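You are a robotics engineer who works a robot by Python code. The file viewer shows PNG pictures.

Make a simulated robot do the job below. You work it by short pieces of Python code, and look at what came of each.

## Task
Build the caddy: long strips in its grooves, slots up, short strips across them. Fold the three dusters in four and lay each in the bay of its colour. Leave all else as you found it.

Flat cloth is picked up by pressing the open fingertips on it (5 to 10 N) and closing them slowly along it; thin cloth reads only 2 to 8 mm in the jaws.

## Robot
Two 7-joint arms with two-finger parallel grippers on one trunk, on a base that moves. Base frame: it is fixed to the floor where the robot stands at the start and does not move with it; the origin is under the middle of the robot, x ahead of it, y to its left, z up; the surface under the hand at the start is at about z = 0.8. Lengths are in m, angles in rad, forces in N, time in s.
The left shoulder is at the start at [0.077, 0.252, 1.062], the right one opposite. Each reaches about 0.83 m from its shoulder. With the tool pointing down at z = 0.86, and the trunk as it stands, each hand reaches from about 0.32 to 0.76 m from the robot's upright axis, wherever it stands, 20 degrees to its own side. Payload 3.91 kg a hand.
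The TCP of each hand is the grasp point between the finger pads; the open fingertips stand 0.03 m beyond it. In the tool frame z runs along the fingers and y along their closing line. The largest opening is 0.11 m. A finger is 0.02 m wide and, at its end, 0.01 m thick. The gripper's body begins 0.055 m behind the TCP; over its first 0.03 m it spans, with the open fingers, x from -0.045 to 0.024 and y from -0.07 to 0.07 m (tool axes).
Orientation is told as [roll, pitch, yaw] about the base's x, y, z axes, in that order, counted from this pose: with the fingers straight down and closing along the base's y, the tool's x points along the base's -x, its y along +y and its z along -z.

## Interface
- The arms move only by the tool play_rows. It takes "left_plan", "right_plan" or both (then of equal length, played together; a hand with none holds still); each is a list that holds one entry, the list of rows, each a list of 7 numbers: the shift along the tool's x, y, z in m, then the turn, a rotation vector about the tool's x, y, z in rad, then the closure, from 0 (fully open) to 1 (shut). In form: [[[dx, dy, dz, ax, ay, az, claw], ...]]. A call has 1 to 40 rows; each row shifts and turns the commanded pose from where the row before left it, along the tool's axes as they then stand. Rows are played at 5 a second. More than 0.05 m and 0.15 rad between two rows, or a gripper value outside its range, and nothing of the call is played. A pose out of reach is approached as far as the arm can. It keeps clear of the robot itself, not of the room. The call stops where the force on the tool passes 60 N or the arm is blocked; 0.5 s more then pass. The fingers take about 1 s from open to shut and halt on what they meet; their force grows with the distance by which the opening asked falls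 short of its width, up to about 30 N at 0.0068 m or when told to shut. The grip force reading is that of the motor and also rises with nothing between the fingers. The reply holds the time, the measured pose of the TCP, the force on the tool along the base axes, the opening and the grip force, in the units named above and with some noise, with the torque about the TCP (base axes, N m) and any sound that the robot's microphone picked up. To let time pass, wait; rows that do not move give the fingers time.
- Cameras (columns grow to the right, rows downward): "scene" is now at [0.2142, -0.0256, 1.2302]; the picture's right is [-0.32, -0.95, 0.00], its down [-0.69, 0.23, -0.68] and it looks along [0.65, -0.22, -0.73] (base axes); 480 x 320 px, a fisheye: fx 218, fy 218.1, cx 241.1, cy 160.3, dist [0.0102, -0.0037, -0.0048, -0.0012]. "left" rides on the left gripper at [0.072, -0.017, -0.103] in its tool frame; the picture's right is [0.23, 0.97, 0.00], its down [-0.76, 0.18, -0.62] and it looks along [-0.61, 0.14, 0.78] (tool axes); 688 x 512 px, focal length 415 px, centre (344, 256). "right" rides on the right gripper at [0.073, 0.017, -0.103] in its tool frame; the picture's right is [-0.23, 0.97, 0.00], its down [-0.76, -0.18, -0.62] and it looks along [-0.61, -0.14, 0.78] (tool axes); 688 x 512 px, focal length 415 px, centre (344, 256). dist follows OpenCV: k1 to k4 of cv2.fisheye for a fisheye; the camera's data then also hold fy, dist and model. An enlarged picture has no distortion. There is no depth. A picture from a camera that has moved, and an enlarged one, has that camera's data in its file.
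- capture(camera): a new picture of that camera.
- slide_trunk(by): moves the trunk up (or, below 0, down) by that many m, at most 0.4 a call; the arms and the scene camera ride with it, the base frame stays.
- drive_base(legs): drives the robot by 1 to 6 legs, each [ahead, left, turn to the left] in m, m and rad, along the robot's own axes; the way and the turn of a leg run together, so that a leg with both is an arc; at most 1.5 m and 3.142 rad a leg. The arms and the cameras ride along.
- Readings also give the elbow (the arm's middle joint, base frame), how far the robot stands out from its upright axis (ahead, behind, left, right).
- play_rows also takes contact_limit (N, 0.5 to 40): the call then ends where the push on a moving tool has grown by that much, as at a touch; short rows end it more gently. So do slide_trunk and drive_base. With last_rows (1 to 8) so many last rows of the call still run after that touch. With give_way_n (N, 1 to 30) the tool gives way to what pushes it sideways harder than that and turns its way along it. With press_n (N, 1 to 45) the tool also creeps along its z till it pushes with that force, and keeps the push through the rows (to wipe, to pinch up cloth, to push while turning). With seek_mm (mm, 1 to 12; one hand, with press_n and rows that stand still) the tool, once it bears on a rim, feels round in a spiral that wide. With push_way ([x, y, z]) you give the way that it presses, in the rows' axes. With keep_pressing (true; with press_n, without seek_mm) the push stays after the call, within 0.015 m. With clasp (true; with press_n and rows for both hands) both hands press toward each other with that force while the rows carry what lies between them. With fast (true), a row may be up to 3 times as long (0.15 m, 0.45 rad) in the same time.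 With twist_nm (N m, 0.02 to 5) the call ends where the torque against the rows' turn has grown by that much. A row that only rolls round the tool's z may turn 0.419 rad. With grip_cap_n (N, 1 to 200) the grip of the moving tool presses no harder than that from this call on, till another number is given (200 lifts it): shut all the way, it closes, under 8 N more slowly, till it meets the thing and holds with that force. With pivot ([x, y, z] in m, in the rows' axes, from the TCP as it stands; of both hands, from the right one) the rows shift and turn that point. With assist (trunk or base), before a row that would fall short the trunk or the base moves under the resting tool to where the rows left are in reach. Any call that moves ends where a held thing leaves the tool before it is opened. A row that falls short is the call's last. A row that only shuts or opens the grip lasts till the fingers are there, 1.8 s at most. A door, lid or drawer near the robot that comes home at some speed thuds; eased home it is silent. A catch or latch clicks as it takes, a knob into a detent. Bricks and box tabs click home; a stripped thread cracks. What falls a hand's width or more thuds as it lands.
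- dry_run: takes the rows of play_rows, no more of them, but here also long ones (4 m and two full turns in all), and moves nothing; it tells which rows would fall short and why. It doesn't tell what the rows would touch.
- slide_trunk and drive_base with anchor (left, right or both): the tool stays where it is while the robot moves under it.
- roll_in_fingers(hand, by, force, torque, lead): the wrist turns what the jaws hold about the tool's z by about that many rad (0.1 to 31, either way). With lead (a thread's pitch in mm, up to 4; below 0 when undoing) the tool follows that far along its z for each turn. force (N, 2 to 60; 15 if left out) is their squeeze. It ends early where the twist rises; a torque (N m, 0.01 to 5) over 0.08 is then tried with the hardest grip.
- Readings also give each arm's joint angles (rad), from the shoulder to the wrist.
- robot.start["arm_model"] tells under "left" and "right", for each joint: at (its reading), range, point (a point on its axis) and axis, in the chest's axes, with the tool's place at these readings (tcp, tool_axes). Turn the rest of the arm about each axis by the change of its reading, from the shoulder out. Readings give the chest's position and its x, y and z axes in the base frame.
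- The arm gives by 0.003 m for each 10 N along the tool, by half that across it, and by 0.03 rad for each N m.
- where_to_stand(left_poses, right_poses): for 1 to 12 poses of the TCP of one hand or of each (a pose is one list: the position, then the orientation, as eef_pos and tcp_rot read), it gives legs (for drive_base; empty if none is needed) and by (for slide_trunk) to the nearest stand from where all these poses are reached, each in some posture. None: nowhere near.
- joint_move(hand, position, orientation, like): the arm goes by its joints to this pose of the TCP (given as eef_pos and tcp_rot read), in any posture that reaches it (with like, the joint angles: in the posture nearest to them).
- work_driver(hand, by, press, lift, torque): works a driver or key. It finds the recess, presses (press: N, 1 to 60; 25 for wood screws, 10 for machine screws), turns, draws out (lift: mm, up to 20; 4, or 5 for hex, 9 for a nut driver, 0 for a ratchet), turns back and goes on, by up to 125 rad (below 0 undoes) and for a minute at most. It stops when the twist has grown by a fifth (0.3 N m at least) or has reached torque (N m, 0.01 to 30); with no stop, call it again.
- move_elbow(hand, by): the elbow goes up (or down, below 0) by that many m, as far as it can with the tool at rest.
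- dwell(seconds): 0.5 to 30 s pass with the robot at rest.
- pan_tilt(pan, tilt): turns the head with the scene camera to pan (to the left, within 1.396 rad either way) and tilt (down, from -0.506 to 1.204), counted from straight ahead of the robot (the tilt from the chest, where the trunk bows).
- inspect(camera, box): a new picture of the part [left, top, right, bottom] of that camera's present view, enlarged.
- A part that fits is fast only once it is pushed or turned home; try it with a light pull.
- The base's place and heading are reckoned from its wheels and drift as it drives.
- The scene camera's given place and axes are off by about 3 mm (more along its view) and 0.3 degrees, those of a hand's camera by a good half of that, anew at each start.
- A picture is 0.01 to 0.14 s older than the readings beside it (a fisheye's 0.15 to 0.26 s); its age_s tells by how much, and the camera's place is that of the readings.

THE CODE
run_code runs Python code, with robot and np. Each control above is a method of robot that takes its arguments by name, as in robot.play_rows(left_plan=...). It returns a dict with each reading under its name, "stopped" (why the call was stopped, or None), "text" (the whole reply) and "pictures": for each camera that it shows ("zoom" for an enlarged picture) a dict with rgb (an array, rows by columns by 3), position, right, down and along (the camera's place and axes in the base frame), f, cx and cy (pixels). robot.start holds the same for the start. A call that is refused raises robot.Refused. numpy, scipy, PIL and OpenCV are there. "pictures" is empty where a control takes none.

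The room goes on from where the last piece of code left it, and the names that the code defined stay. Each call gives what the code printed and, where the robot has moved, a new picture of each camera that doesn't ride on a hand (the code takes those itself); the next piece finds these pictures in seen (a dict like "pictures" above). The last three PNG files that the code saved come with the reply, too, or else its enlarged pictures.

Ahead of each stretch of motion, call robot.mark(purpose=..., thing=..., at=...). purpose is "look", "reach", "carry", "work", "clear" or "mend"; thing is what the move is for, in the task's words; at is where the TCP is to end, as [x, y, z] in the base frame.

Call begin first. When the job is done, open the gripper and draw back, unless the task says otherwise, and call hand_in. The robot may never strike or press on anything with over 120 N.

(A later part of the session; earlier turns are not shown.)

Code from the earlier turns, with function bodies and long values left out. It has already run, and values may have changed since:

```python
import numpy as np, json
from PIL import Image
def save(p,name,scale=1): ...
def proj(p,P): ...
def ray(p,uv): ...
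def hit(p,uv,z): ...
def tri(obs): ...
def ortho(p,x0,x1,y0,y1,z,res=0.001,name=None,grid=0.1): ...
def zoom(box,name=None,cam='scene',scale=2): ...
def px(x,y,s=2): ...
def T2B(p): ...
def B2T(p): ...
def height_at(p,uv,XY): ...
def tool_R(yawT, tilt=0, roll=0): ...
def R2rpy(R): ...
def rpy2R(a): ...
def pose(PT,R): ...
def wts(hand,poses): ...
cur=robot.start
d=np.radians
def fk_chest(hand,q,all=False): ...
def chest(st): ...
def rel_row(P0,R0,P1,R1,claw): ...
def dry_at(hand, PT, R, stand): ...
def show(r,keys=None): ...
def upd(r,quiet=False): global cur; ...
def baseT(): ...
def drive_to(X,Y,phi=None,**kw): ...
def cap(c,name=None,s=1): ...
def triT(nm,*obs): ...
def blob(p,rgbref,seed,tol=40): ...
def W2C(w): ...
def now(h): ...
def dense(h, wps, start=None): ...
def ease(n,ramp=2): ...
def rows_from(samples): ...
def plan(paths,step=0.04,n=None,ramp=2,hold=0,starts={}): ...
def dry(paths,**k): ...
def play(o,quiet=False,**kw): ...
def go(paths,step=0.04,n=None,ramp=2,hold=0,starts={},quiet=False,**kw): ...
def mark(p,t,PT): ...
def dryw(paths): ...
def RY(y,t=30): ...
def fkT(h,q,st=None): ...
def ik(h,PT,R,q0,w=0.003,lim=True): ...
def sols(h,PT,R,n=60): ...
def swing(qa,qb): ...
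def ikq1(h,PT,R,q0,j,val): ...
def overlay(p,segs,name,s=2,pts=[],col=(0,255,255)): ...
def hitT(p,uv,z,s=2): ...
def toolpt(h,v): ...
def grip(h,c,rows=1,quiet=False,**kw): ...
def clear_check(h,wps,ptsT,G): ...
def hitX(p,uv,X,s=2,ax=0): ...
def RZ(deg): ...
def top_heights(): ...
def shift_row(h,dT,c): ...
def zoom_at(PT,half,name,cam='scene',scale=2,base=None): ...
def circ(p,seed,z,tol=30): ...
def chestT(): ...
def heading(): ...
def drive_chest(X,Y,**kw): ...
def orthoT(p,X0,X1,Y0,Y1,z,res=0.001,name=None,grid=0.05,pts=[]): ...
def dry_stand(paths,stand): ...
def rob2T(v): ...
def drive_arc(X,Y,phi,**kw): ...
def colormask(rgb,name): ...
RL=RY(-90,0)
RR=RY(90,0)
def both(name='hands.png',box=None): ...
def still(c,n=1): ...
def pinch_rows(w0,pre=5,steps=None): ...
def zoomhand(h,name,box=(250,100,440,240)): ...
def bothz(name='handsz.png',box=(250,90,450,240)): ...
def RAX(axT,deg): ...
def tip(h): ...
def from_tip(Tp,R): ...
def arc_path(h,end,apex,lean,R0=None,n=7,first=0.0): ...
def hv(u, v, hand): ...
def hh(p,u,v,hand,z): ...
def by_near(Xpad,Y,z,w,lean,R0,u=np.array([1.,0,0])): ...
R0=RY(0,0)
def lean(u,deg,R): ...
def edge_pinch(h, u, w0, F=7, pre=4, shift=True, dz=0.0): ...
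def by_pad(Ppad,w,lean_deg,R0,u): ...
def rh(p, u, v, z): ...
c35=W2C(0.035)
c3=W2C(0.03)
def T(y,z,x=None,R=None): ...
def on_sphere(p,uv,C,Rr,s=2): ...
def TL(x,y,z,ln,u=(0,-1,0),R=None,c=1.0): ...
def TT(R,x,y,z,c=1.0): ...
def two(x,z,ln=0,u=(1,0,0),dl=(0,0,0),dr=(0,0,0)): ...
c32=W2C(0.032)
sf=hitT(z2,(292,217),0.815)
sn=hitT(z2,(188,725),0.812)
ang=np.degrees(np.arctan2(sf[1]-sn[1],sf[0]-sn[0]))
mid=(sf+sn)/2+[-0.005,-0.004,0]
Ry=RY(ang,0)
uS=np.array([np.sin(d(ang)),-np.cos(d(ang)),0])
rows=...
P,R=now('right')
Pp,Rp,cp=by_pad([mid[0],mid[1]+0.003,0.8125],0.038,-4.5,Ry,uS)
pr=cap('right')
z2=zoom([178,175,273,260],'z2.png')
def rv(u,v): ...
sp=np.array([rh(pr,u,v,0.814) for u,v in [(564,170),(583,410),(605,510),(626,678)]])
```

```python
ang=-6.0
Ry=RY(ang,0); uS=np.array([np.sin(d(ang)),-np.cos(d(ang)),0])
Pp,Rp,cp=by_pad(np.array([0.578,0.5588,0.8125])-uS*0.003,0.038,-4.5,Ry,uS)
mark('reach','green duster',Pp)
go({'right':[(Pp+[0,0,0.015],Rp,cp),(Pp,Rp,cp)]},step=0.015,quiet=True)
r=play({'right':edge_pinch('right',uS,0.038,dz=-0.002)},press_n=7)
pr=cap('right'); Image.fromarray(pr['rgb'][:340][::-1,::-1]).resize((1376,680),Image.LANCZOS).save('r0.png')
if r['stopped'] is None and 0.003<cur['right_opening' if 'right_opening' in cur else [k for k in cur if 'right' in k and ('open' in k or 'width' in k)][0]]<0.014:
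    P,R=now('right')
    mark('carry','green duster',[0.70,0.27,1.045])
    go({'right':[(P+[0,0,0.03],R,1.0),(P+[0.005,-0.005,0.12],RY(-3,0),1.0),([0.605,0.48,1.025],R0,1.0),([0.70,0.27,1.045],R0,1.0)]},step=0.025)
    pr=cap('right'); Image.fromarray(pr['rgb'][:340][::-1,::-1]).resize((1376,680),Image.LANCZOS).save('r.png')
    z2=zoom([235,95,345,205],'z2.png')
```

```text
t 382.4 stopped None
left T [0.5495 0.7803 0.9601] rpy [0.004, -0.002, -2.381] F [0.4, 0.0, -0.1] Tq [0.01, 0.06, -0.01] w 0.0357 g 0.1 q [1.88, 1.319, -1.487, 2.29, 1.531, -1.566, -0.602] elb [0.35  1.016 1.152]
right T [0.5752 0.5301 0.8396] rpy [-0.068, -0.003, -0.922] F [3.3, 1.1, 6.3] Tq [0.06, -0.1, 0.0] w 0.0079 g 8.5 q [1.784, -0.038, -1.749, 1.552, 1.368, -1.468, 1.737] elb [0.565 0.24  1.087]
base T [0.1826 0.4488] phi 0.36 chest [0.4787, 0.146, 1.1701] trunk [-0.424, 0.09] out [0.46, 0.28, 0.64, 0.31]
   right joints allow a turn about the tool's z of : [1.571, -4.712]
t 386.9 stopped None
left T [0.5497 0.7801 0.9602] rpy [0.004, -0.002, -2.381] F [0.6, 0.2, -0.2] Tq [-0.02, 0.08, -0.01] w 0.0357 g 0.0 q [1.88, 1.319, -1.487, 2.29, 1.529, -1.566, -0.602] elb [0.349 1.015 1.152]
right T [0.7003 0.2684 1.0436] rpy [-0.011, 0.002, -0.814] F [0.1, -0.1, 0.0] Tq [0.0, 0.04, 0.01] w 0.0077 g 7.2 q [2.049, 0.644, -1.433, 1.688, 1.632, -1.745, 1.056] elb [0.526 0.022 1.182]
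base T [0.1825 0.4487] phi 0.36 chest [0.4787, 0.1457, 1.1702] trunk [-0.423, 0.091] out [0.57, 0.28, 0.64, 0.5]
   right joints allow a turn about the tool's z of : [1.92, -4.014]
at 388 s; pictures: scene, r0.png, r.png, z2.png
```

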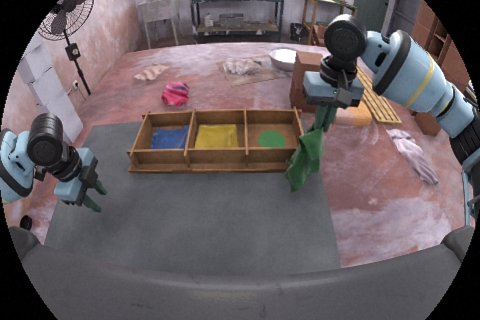

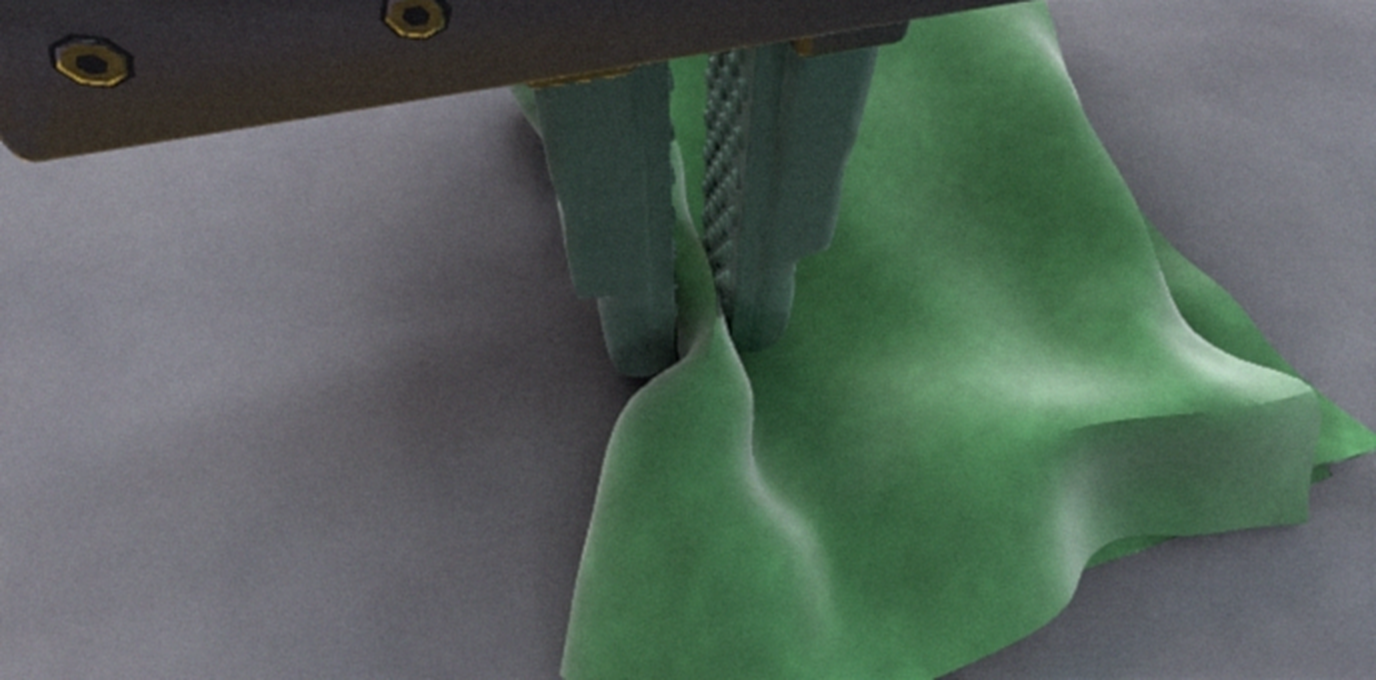

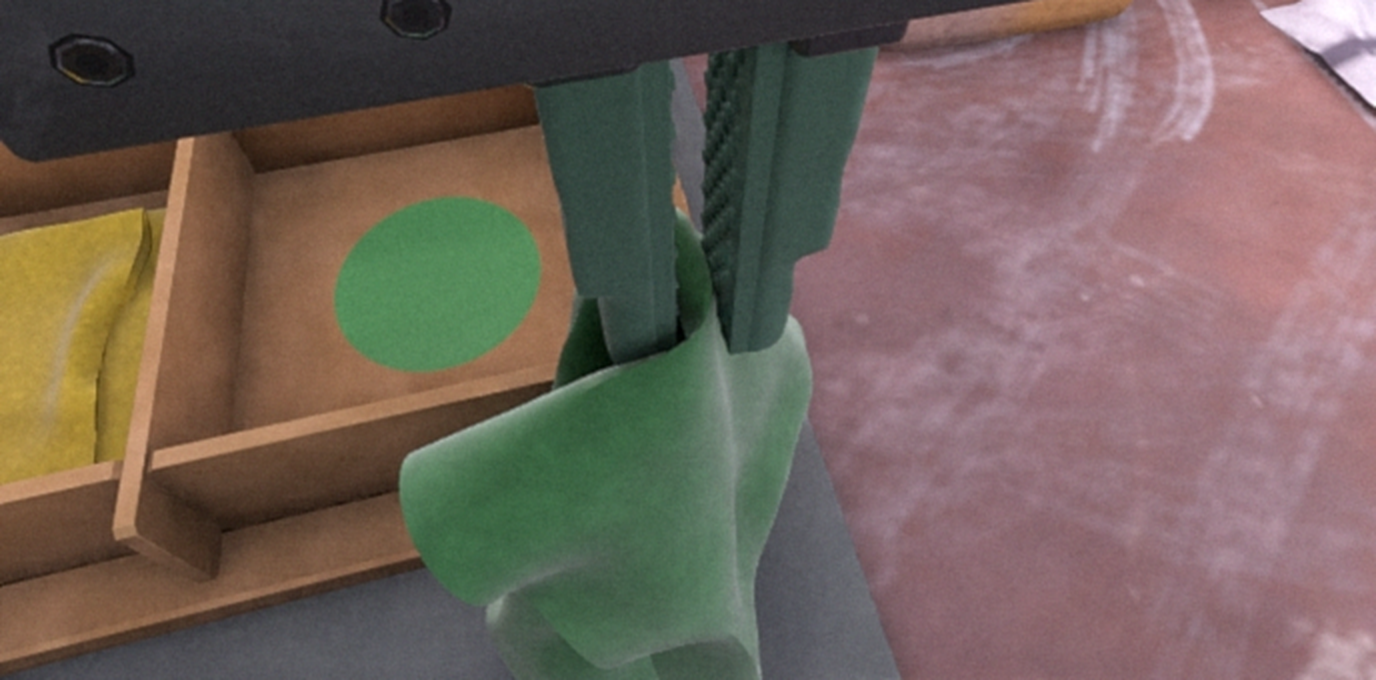

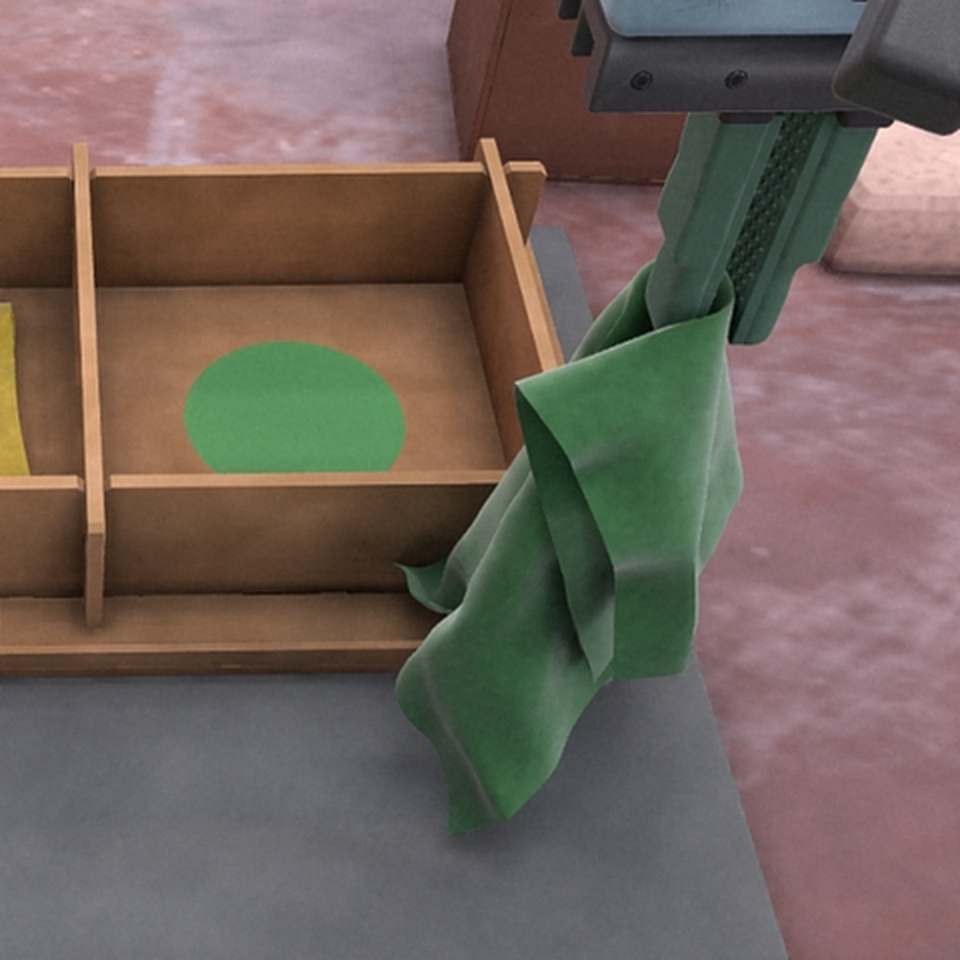

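```python
z3=zoom([275,120,345,200],'z3.png')
Image.fromarray(pr['rgb'][::-1,::-1]).resize((1032,768),Image.LANCZOS).save('r.png')
print([k for k in cur if 'right' in k])
print(cur['text'])
```

```text
['right_eef_pos', 'right_tcp_rot', 'right_ft_force', 'right_ft_torque', 'right_gripper_width', 'right_grasp_force', 'right_joint angles', 'right_elbow', "right joints allow a turn about the tool's z of"]
time: 386.9
left_eef_pos: [0.9446, 0.1358, 0.9602]
left_tcp_rot: [0.004, -0.002, -2.381]
left_ft_force: [0.6, 0.2, -0.2]
left_ft_torque: [-0.02, 0.08, -0.01]
left_gripper_width: 0.0357
left_grasp_force: 0.0
left_joint angles: [1.88, 1.319, -1.487, 2.29, 1.529, -1.566, -0.602]
left_elbow: [0.978, 0.4429, 1.1519]
right_eef_pos: [0.6759, -0.325, 1.0436]
right_tcp_rot: [-0.011, 0.002, -0.814]
right_ft_force: [0.1, -0.1, 0.0]
right_ft_torque: [0.0, 0.04, 0.01]
right_gripper_width: 0.0077
right_grasp_force: 7.2
right_joint angles: [2.049, 0.644, -1.433, 1.688, 1.632, -1.745, 1.056]
right_elbow: [0.377, -0.368, 1.1821]
right joints allow a turn about the tool's z of: [1.92, -4.014]
trunk travel left (down, up): [-0.423, 0.091]
robot x, y, heading: [0.4516, 0.1753, -0.808]
stands out: [0.57, 0.28, 0.64, 0.5]
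chest position: [0.4787, 0.1457, 1.1702]
chest axes: [[0.6289, -0.66, -0.411], [0.724, 0.6898, 0.0], [0.2835, -0.2975, 0.9117]]
head pan, tilt: [0.0, 0.899]
at 388 s; pictures: z3.png, r.png
```

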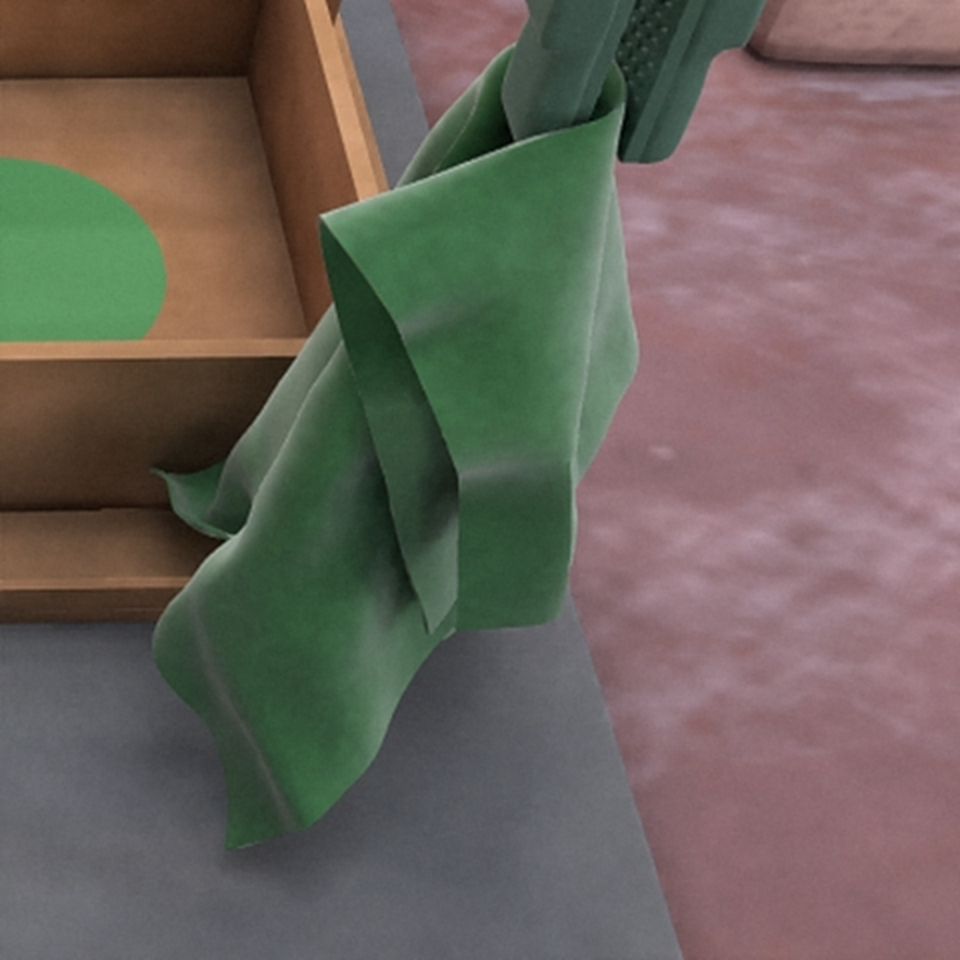

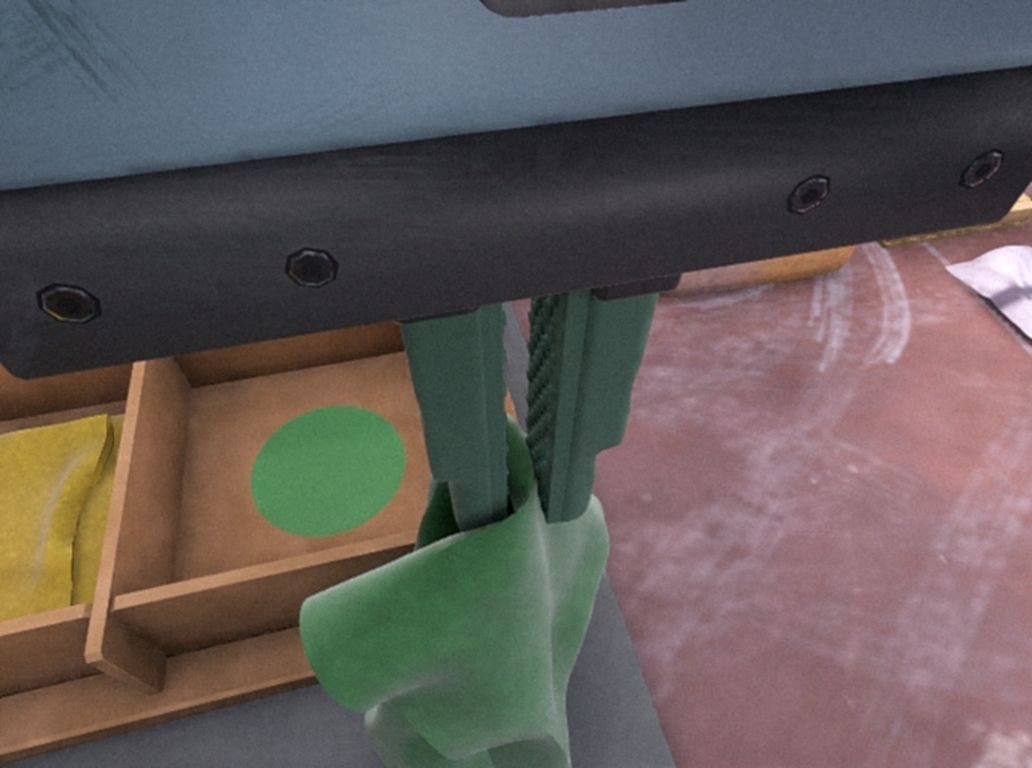

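```python
path=[T(0.275,1.05,0.68),T(0.33,1.065,0.60,R=RY(35,0)),T(0.42,1.06,0.51,R=RR)]
o=dry({'right':path},step=0.025)
mark('mend','green duster',path[-1][0])
play(o)
ps=cap('scene')
z1=zoom([190,160,330,285],'z1.png')
pr=cap('right'); Image.fromarray(pr['rgb'][::-1,::-1]).resize((1032,768),Image.LANCZOS).save('r.png')
```

```text
rows 23
every row is in reach
t 393.1 stopped None
left T [0.5498 0.7799 0.9602] rpy [0.004, -0.002, -2.383] F [0.2, 0.2, 0.1] Tq [-0.03, 0.03, -0.01] w 0.0357 g 0.1 q [1.883, 1.319, -1.485, 2.292, 1.532, -1.569, -0.602] elb [0.35  1.016 1.151]
right T [0.5102 0.4207 1.0905] rpy [0.0, -0.003, 0.756] F [-0.1, 0.2, 0.1] Tq [-0.03, -0.01, -0.02] w 0.0023 g 30.3 q [2.138, 0.311, -1.307, 2.108, 1.847, -1.758, 0.276] elb [0.564 0.124 1.214]
base T [0.1825 0.4487] phi 0.36 chest [0.4789, 0.1456, 1.169] trunk [-0.423, 0.091] out [0.45, 0.28, 0.64, 0.39]
   right joints allow a turn about the tool's z of : [3.142, -3.316]
at 394 s; pictures: scene, z1.png, r.png
```

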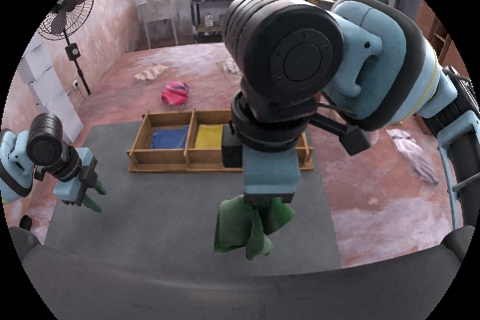

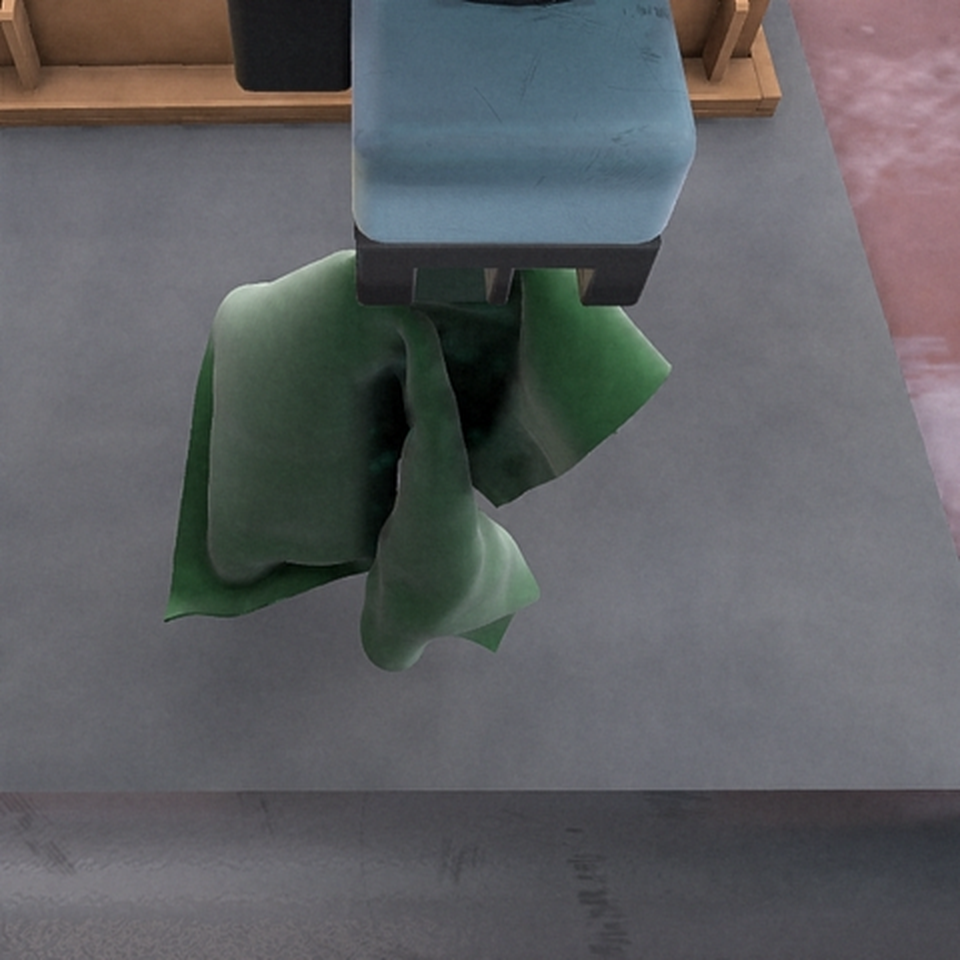

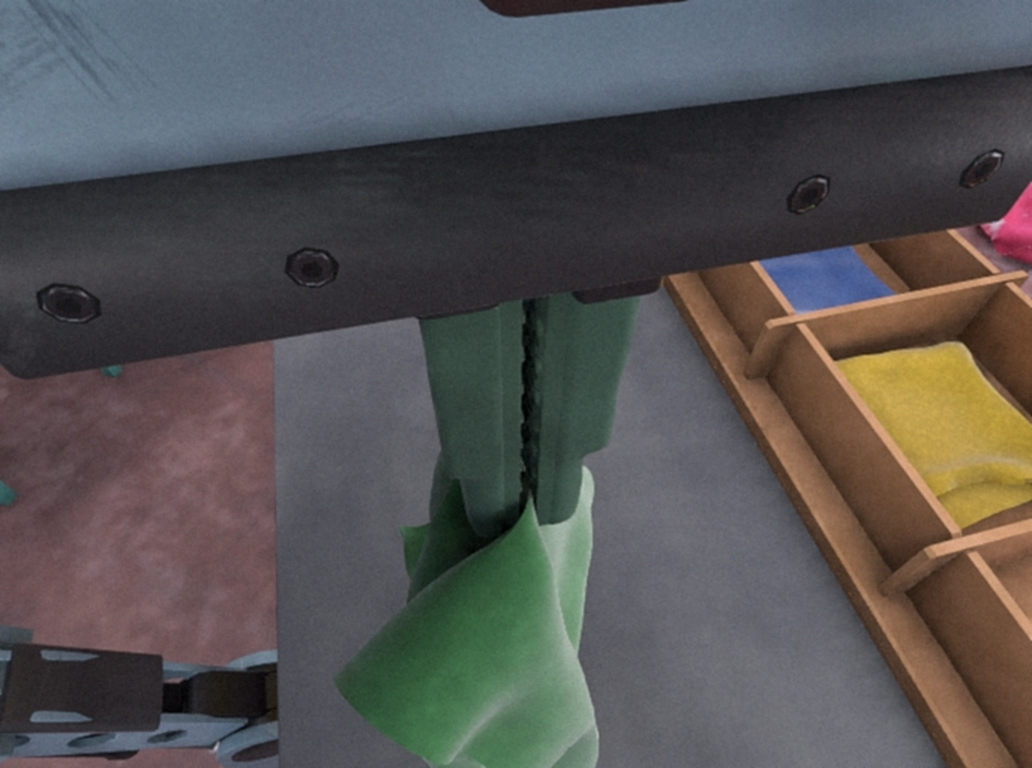

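```python
path=[T(0.42,z,x,R=RR) for x,z in [(0.495,1.04),(0.53,1.022),(0.575,0.995),(0.62,0.955),(0.655,0.905),(0.675,0.86),(0.678,0.835)]]
o=dry({'right':path},step=0.018)
mark('mend','green duster',path[-1][0])
play(o)
z1=zoom([190,150,330,275],'z1.png')
pr=cap('right'); Image.fromarray(pr['rgb'][:340][::-1,::-1]).resize((1376,680),Image.LANCZOS).save('r.png')
```

```text
rows 20
every row is in reach
t 398.3 stopped None
left T [0.5497 0.7801 0.9601] rpy [0.004, -0.002, -2.383] F [0.2, 0.1, 0.1] Tq [0.0, 0.02, -0.01] w 0.0357 g 0.1 q [1.883, 1.321, -1.485, 2.292, 1.532, -1.569, -0.602] elb [0.35  1.016 1.151]
right T [0.678  0.4203 0.8657] rpy [0.0, -0.003, 0.756] F [-0.1, -0.2, 0.2] Tq [0.01, 0.01, -0.03] w 0.0023 g 29.8 q [1.787, 0.278, -1.607, 1.543, 1.372, -1.47, -0.286] elb [0.563 0.135 1.092]
base T [0.1825 0.4487] phi 0.36 chest [0.479, 0.1457, 1.169] trunk [-0.423, 0.091] out [0.55, 0.28, 0.64, 0.37]
   right joints allow a turn about the tool's z of : [3.316, -2.618]
at 398 s; pictures: scene, z1.png, r.png
```

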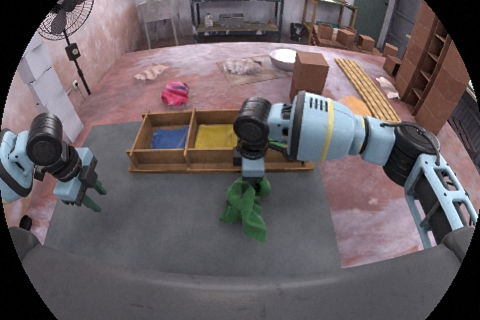

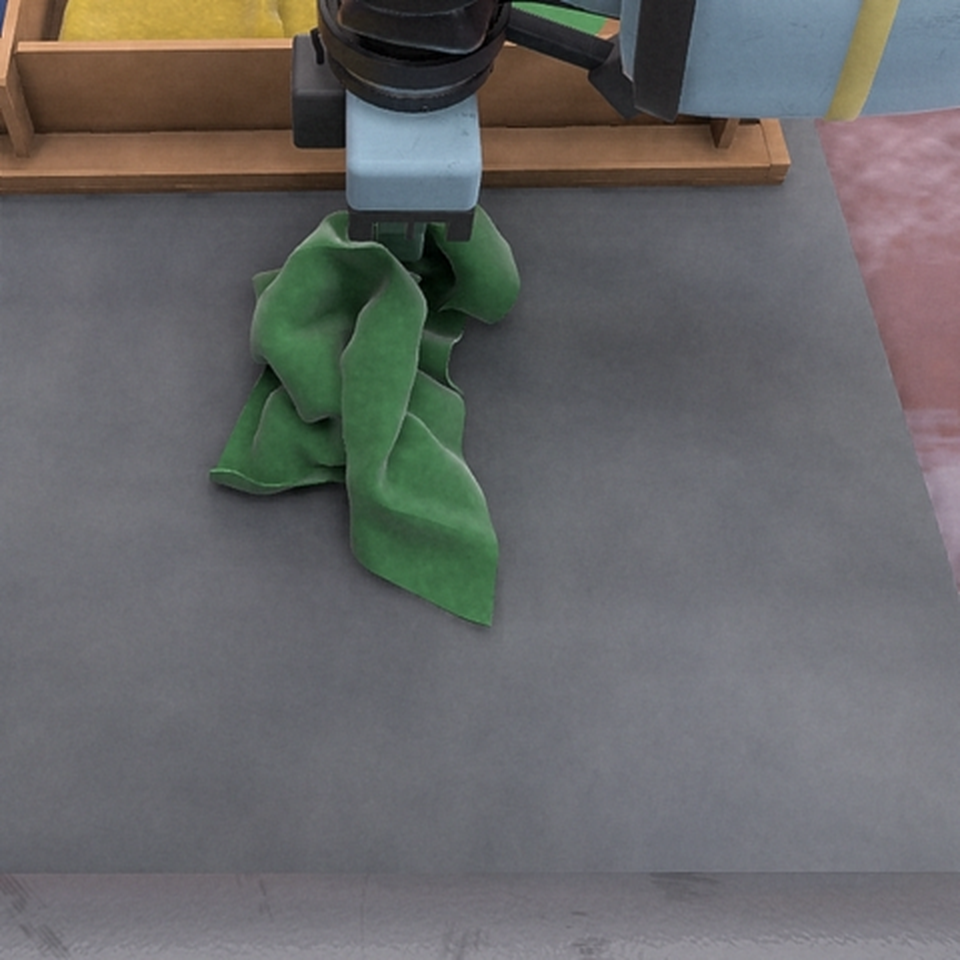

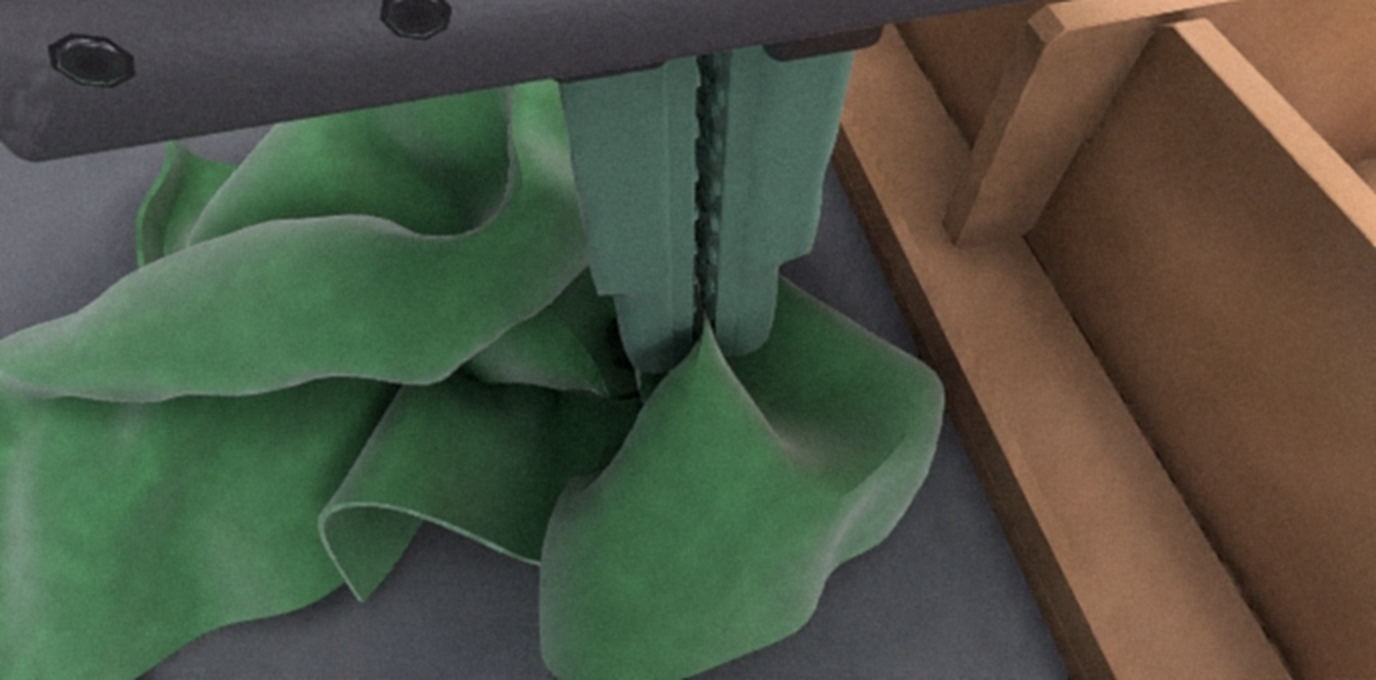

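```python
for nm,(u,v),z in [('R',(491,626),0.809),('R hem',(357,560),0.812),('R side',(497,548),0.812),('L',(211,473),0.813),('L hem',(262,493),0.81),('L hem2',(340,483),0.81),('L side',(265,370),0.81)]:
    print(nm,hitT(z1,(u,v),z).round(4))
mark('mend','green duster',[0.53,0.375,0.915])
play({'right':[shift_row('right',[0,0,0],W2C(0.02)),shift_row('right',[0,0,0.004],c32),shift_row('right',[0,0,0.01],c32)]},quiet=True)
paths={'left':[([0.57,0.63,0.945],RL,c32),([0.585,0.525,0.92],RY(-100,0),c32)],'right':[([0.675,0.417,0.925],RR,c32),([0.60,0.385,0.935],RY(80,0),c32),([0.53,0.365,0.92],RY(72,0),c32)]}
o=dry(paths,step=0.03); play(o)
La,Ra=both()
z1=zoom([205,170,295,260],'z1.png')
```

```text
R [0.5199 0.3908 0.809 ]
R hem [0.5445 0.4432 0.812 ]
R side [0.5496 0.3867 0.812 ]
L [0.5803 0.5041 0.813 ]
L hem [0.5729 0.4826 0.81  ]
L hem2 [0.5774 0.4502 0.81  ]
L side [0.6294 0.4837 0.81  ]
rows 10
every row is in reach
t 402.0 stopped None
left T [0.5852 0.5245 0.9189] rpy [-0.005, 0.007, -2.559] F [0.3, 0.4, 0.0] Tq [-0.05, 0.05, 0.0] w 0.0327 g 0.0 q [1.829, 0.48, -1.56, 2.014, 1.417, -1.581, -0.216] elb [0.544 0.829 1.113]
right T [0.5304 0.3646 0.921 ] rpy [0.002, 0.0, 0.443] F [-0.2, -0.2, 0.3] Tq [0.03, -0.02, 0.01] w 0.0322 g 0.2 q [1.827, 0.527, -1.583, 2.222, 1.401, -1.581, 0.442] elb [0.541 0.056 1.113]
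base T [0.1825 0.4487] phi 0.36 chest [0.4786, 0.146, 1.1711] trunk [-0.423, 0.091] out [0.46, 0.28, 0.44, 0.45]
   left joints allow a turn about the tool's z of : [2.793, -3.316]
   right joints allow a turn about the tool's z of : [2.618, -3.491]
at 402 s; pictures: scene, hands.png, z1.png
```

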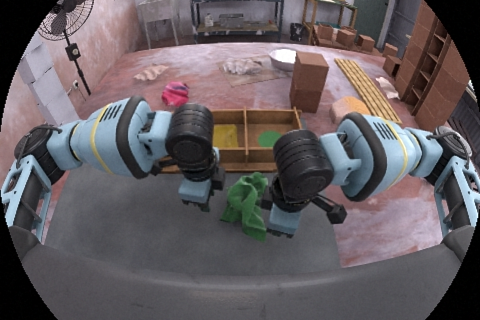

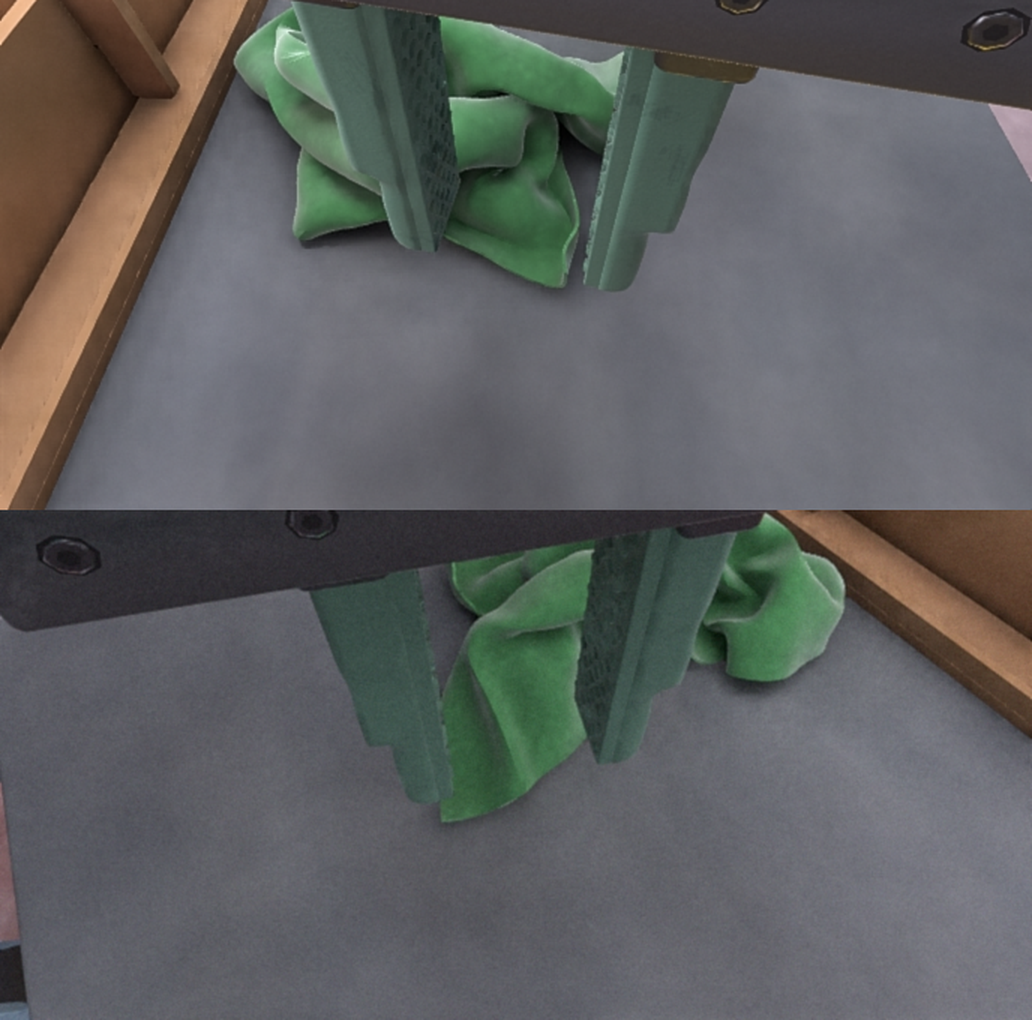

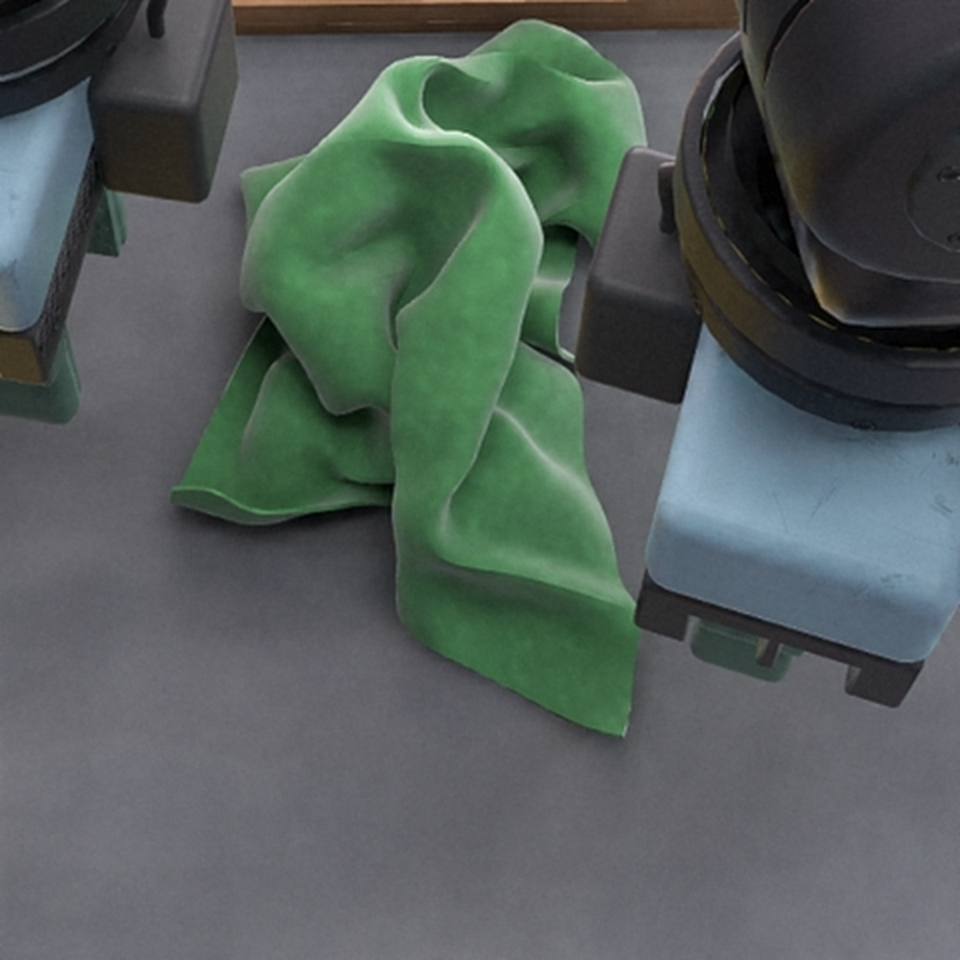

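```python
B=hh(Ra,441,821,'right',0.809); B1=hh(Ra,444,700,'right',0.811); B2=hh(Ra,527,793,'right',0.812)
print(B,B1,B2)
e2=(B1-B); e2[2]=0; e2/=np.linalg.norm(e2); e1=np.array([e2[1],-e2[0],0]); yaw=np.degrees(np.arctan2(e2[1],e2[0])); print(e1,e2,yaw)
RRa=RY(yaw,0)
PR=B+0.02*e2+0.025*e1; PR[2]=0.845
print(PR)
o=dry({'right':[(PR+[0,0,0.035],RRa,c35),(PR,RRa,c35)]},step=0.018)
mark('reach','green duster',PR)
play(o,quiet=True)
r=play({'right':[shift_row('right',[0,0,-0.003],c35)]+pinch_rows(0.035,4)},press_n=7)
La,Ra=both()
```

```text
[0.5129 0.3896 0.809 ] [0.5366 0.4332 0.811 ] [0.544  0.3816 0.812 ]
[ 0.8787 -0.4773  0.    ] [0.4773 0.8787 0.    ] 61.48926441726242
[0.5444 0.3952 0.845 ]
rows 7
every row is in reach
t 407.0 stopped None
left T [0.5847 0.5251 0.9194] rpy [-0.005, 0.005, -2.558] F [0.2, 0.2, 0.0] Tq [-0.02, 0.03, -0.01] w 0.0327 g 0.0 q [1.829, 0.482, -1.56, 2.018, 1.417, -1.581, -0.215] elb [0.544 0.829 1.113]
right T [0.5436 0.3957 0.8388] rpy [0.004, -0.004, 0.263] F [-0.1, 0.5, 7.4] Tq [0.06, -0.02, -0.02] w 0.0028 g 29.7 q [1.676, 0.424, -1.676, 2.042, 1.208, -1.494, 0.574] elb [0.541 0.088 1.061]
base T [0.1825 0.4487] phi 0.36 chest [0.4784, 0.1463, 1.1711] trunk [-0.423, 0.091] out [0.46, 0.28, 0.44, 0.42]
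   left_mean force : [0.21, 0.3, -0.06]
   right_mean force : [-0.83, -0.22, 6.99]
   right joints allow a turn about the tool's z of : [2.618, -3.665]
at 407 s; pictures: scene, hands.png
```

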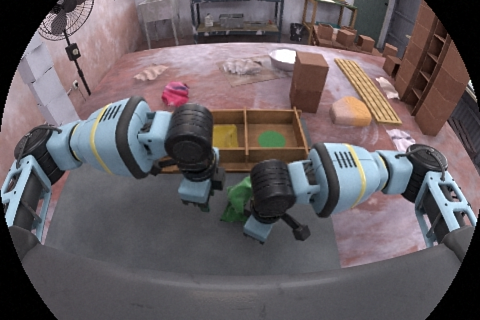

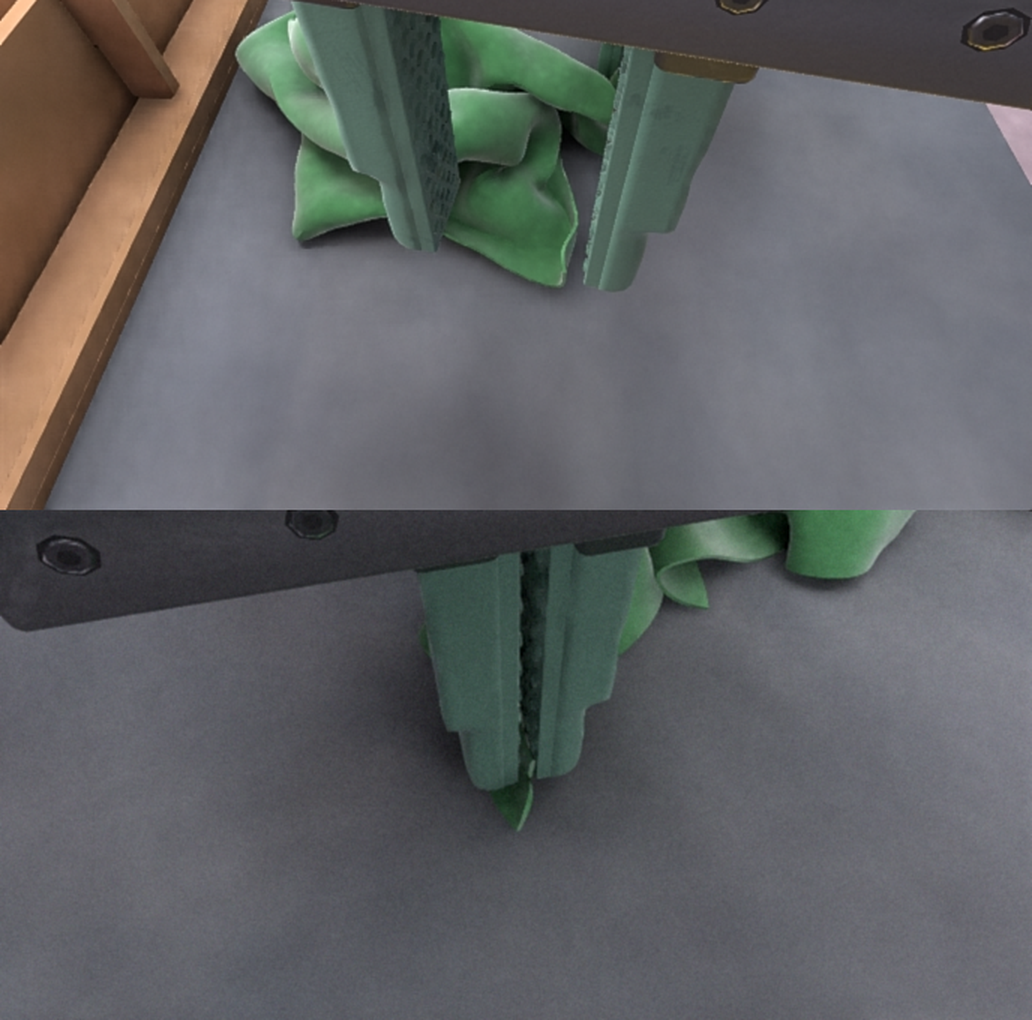

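```python
path=[TT(RRa,0.543,0.392,0.825),TT(RY(72,0),0.538,0.35,0.835),TT(RY(82,0),0.535,0.305,0.835)]
mark('work','green duster',path[-1][0])
go({'right':path},step=0.016)
La,Ra=both()
z1=zoom([205,170,305,260],'z1.png')
```

```text
t 409.4 stopped None
left T [0.585  0.525  0.9193] rpy [-0.005, 0.005, -2.558] F [0.3, 0.2, 0.1] Tq [-0.02, 0.05, -0.01] w 0.0327 g 0.2 q [1.829, 0.483, -1.56, 2.018, 1.417, -1.581, -0.215] elb [0.544 0.829 1.113]
right T [0.535  0.3041 0.8635] rpy [-0.007, 0.005, 0.612] F [-0.5, -0.2, 0.3] Tq [0.02, -0.06, -0.03] w 0.0027 g 30.1 q [1.742, 0.719, -1.686, 2.251, 1.239, -1.482, 0.138] elb [0.503 0.001 1.092]
base T [0.1825 0.4487] phi 0.36 chest [0.4786, 0.146, 1.1711] trunk [-0.424, 0.09] out [0.46, 0.28, 0.44, 0.51]
   right joints allow a turn about the tool's z of : [3.142, -3.142]
at 409 s; pictures: scene, hands.png, z1.png
```

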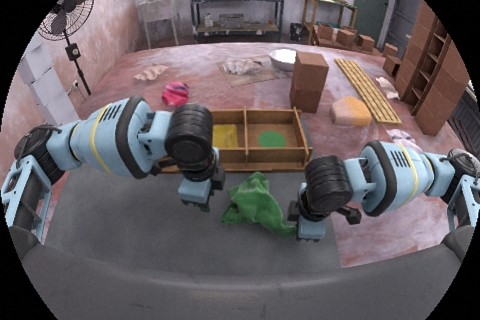

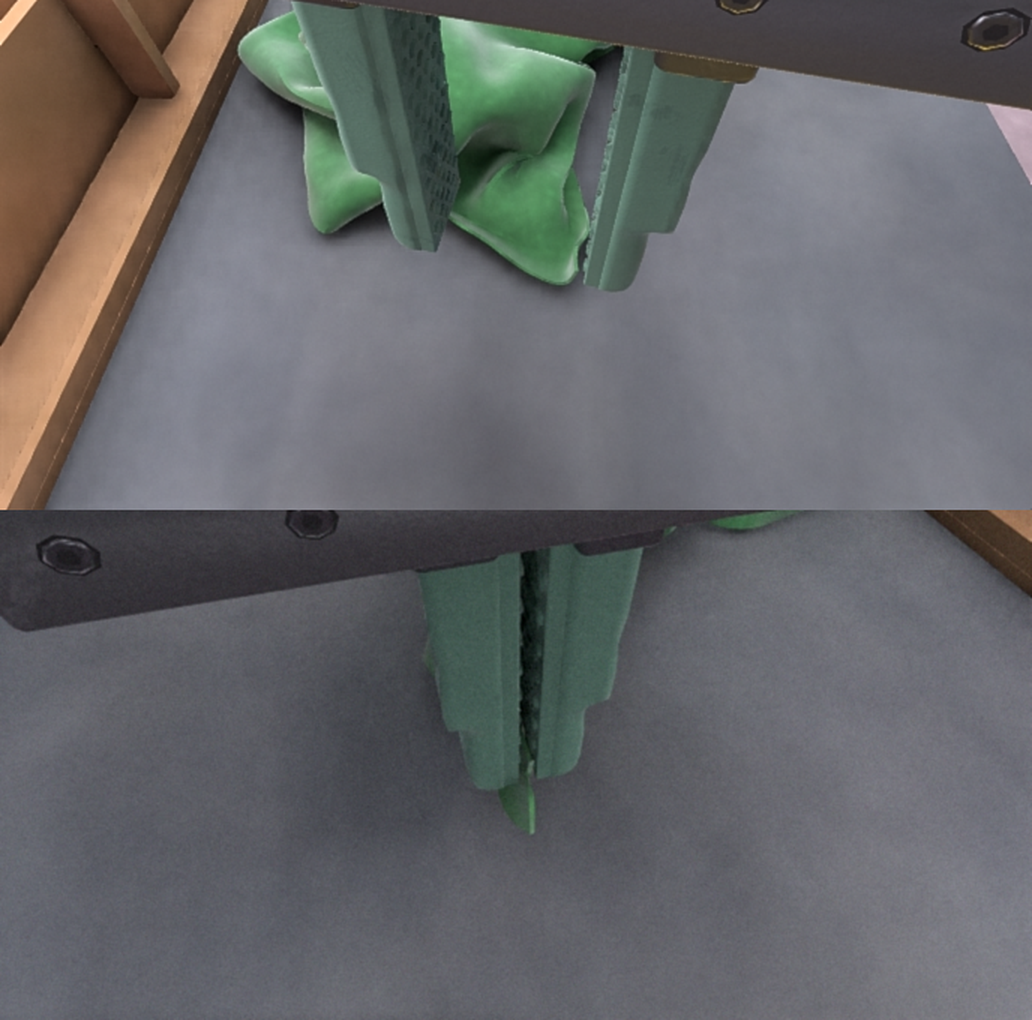

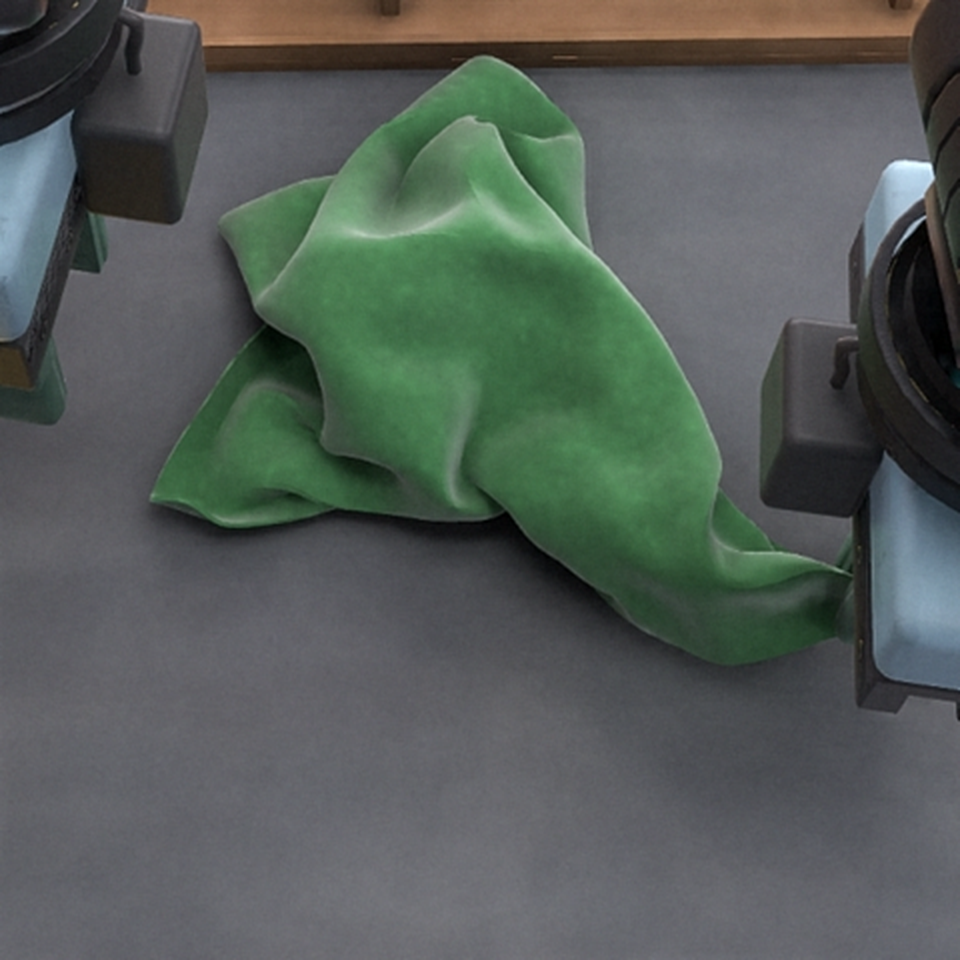

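```python
z2=zoom([212,200,252,240],'z2.png')
zl=zoom_at([0.59,0.48,0.812],55,None,cam='left',base=La)
Image.fromarray(zl['rgb'][::-1,::-1]).resize((1032,768),Image.LANCZOS).save('zl.png')
for nm,(u,v),z in [('C',(150,500),0.813),('hem',(225,527),0.812),('hem2',(335,510),0.81),('hem3',(450,520),0.81),('side',(200,410),0.81),('side',(265,330),0.81)]:
    print(nm,hitT(z1,(u,v),z).round(4))
for uv in [(572,283),(530,272),(455,219),(588,225),(578,170)]: print(hh(La,*uv,'left',0.812).round(4))
```

```text
C [0.5758 0.5042 0.813 ]
hem [0.5684 0.4826 0.812 ]
hem2 [0.5744 0.4517 0.81  ]
hem3 [0.5716 0.4191 0.81  ]
side [0.6047 0.4916 0.81  ]
side [0.6308 0.4733 0.81  ]
[0.5653 0.5032 0.812 ]
[0.5807 0.4998 0.812 ]
[0.6106 0.4794 0.812 ]
[0.5592 0.4791 0.812 ]
[0.5628 0.4537 0.812 ]
at 409 s; pictures: z2.png, zl.png
```

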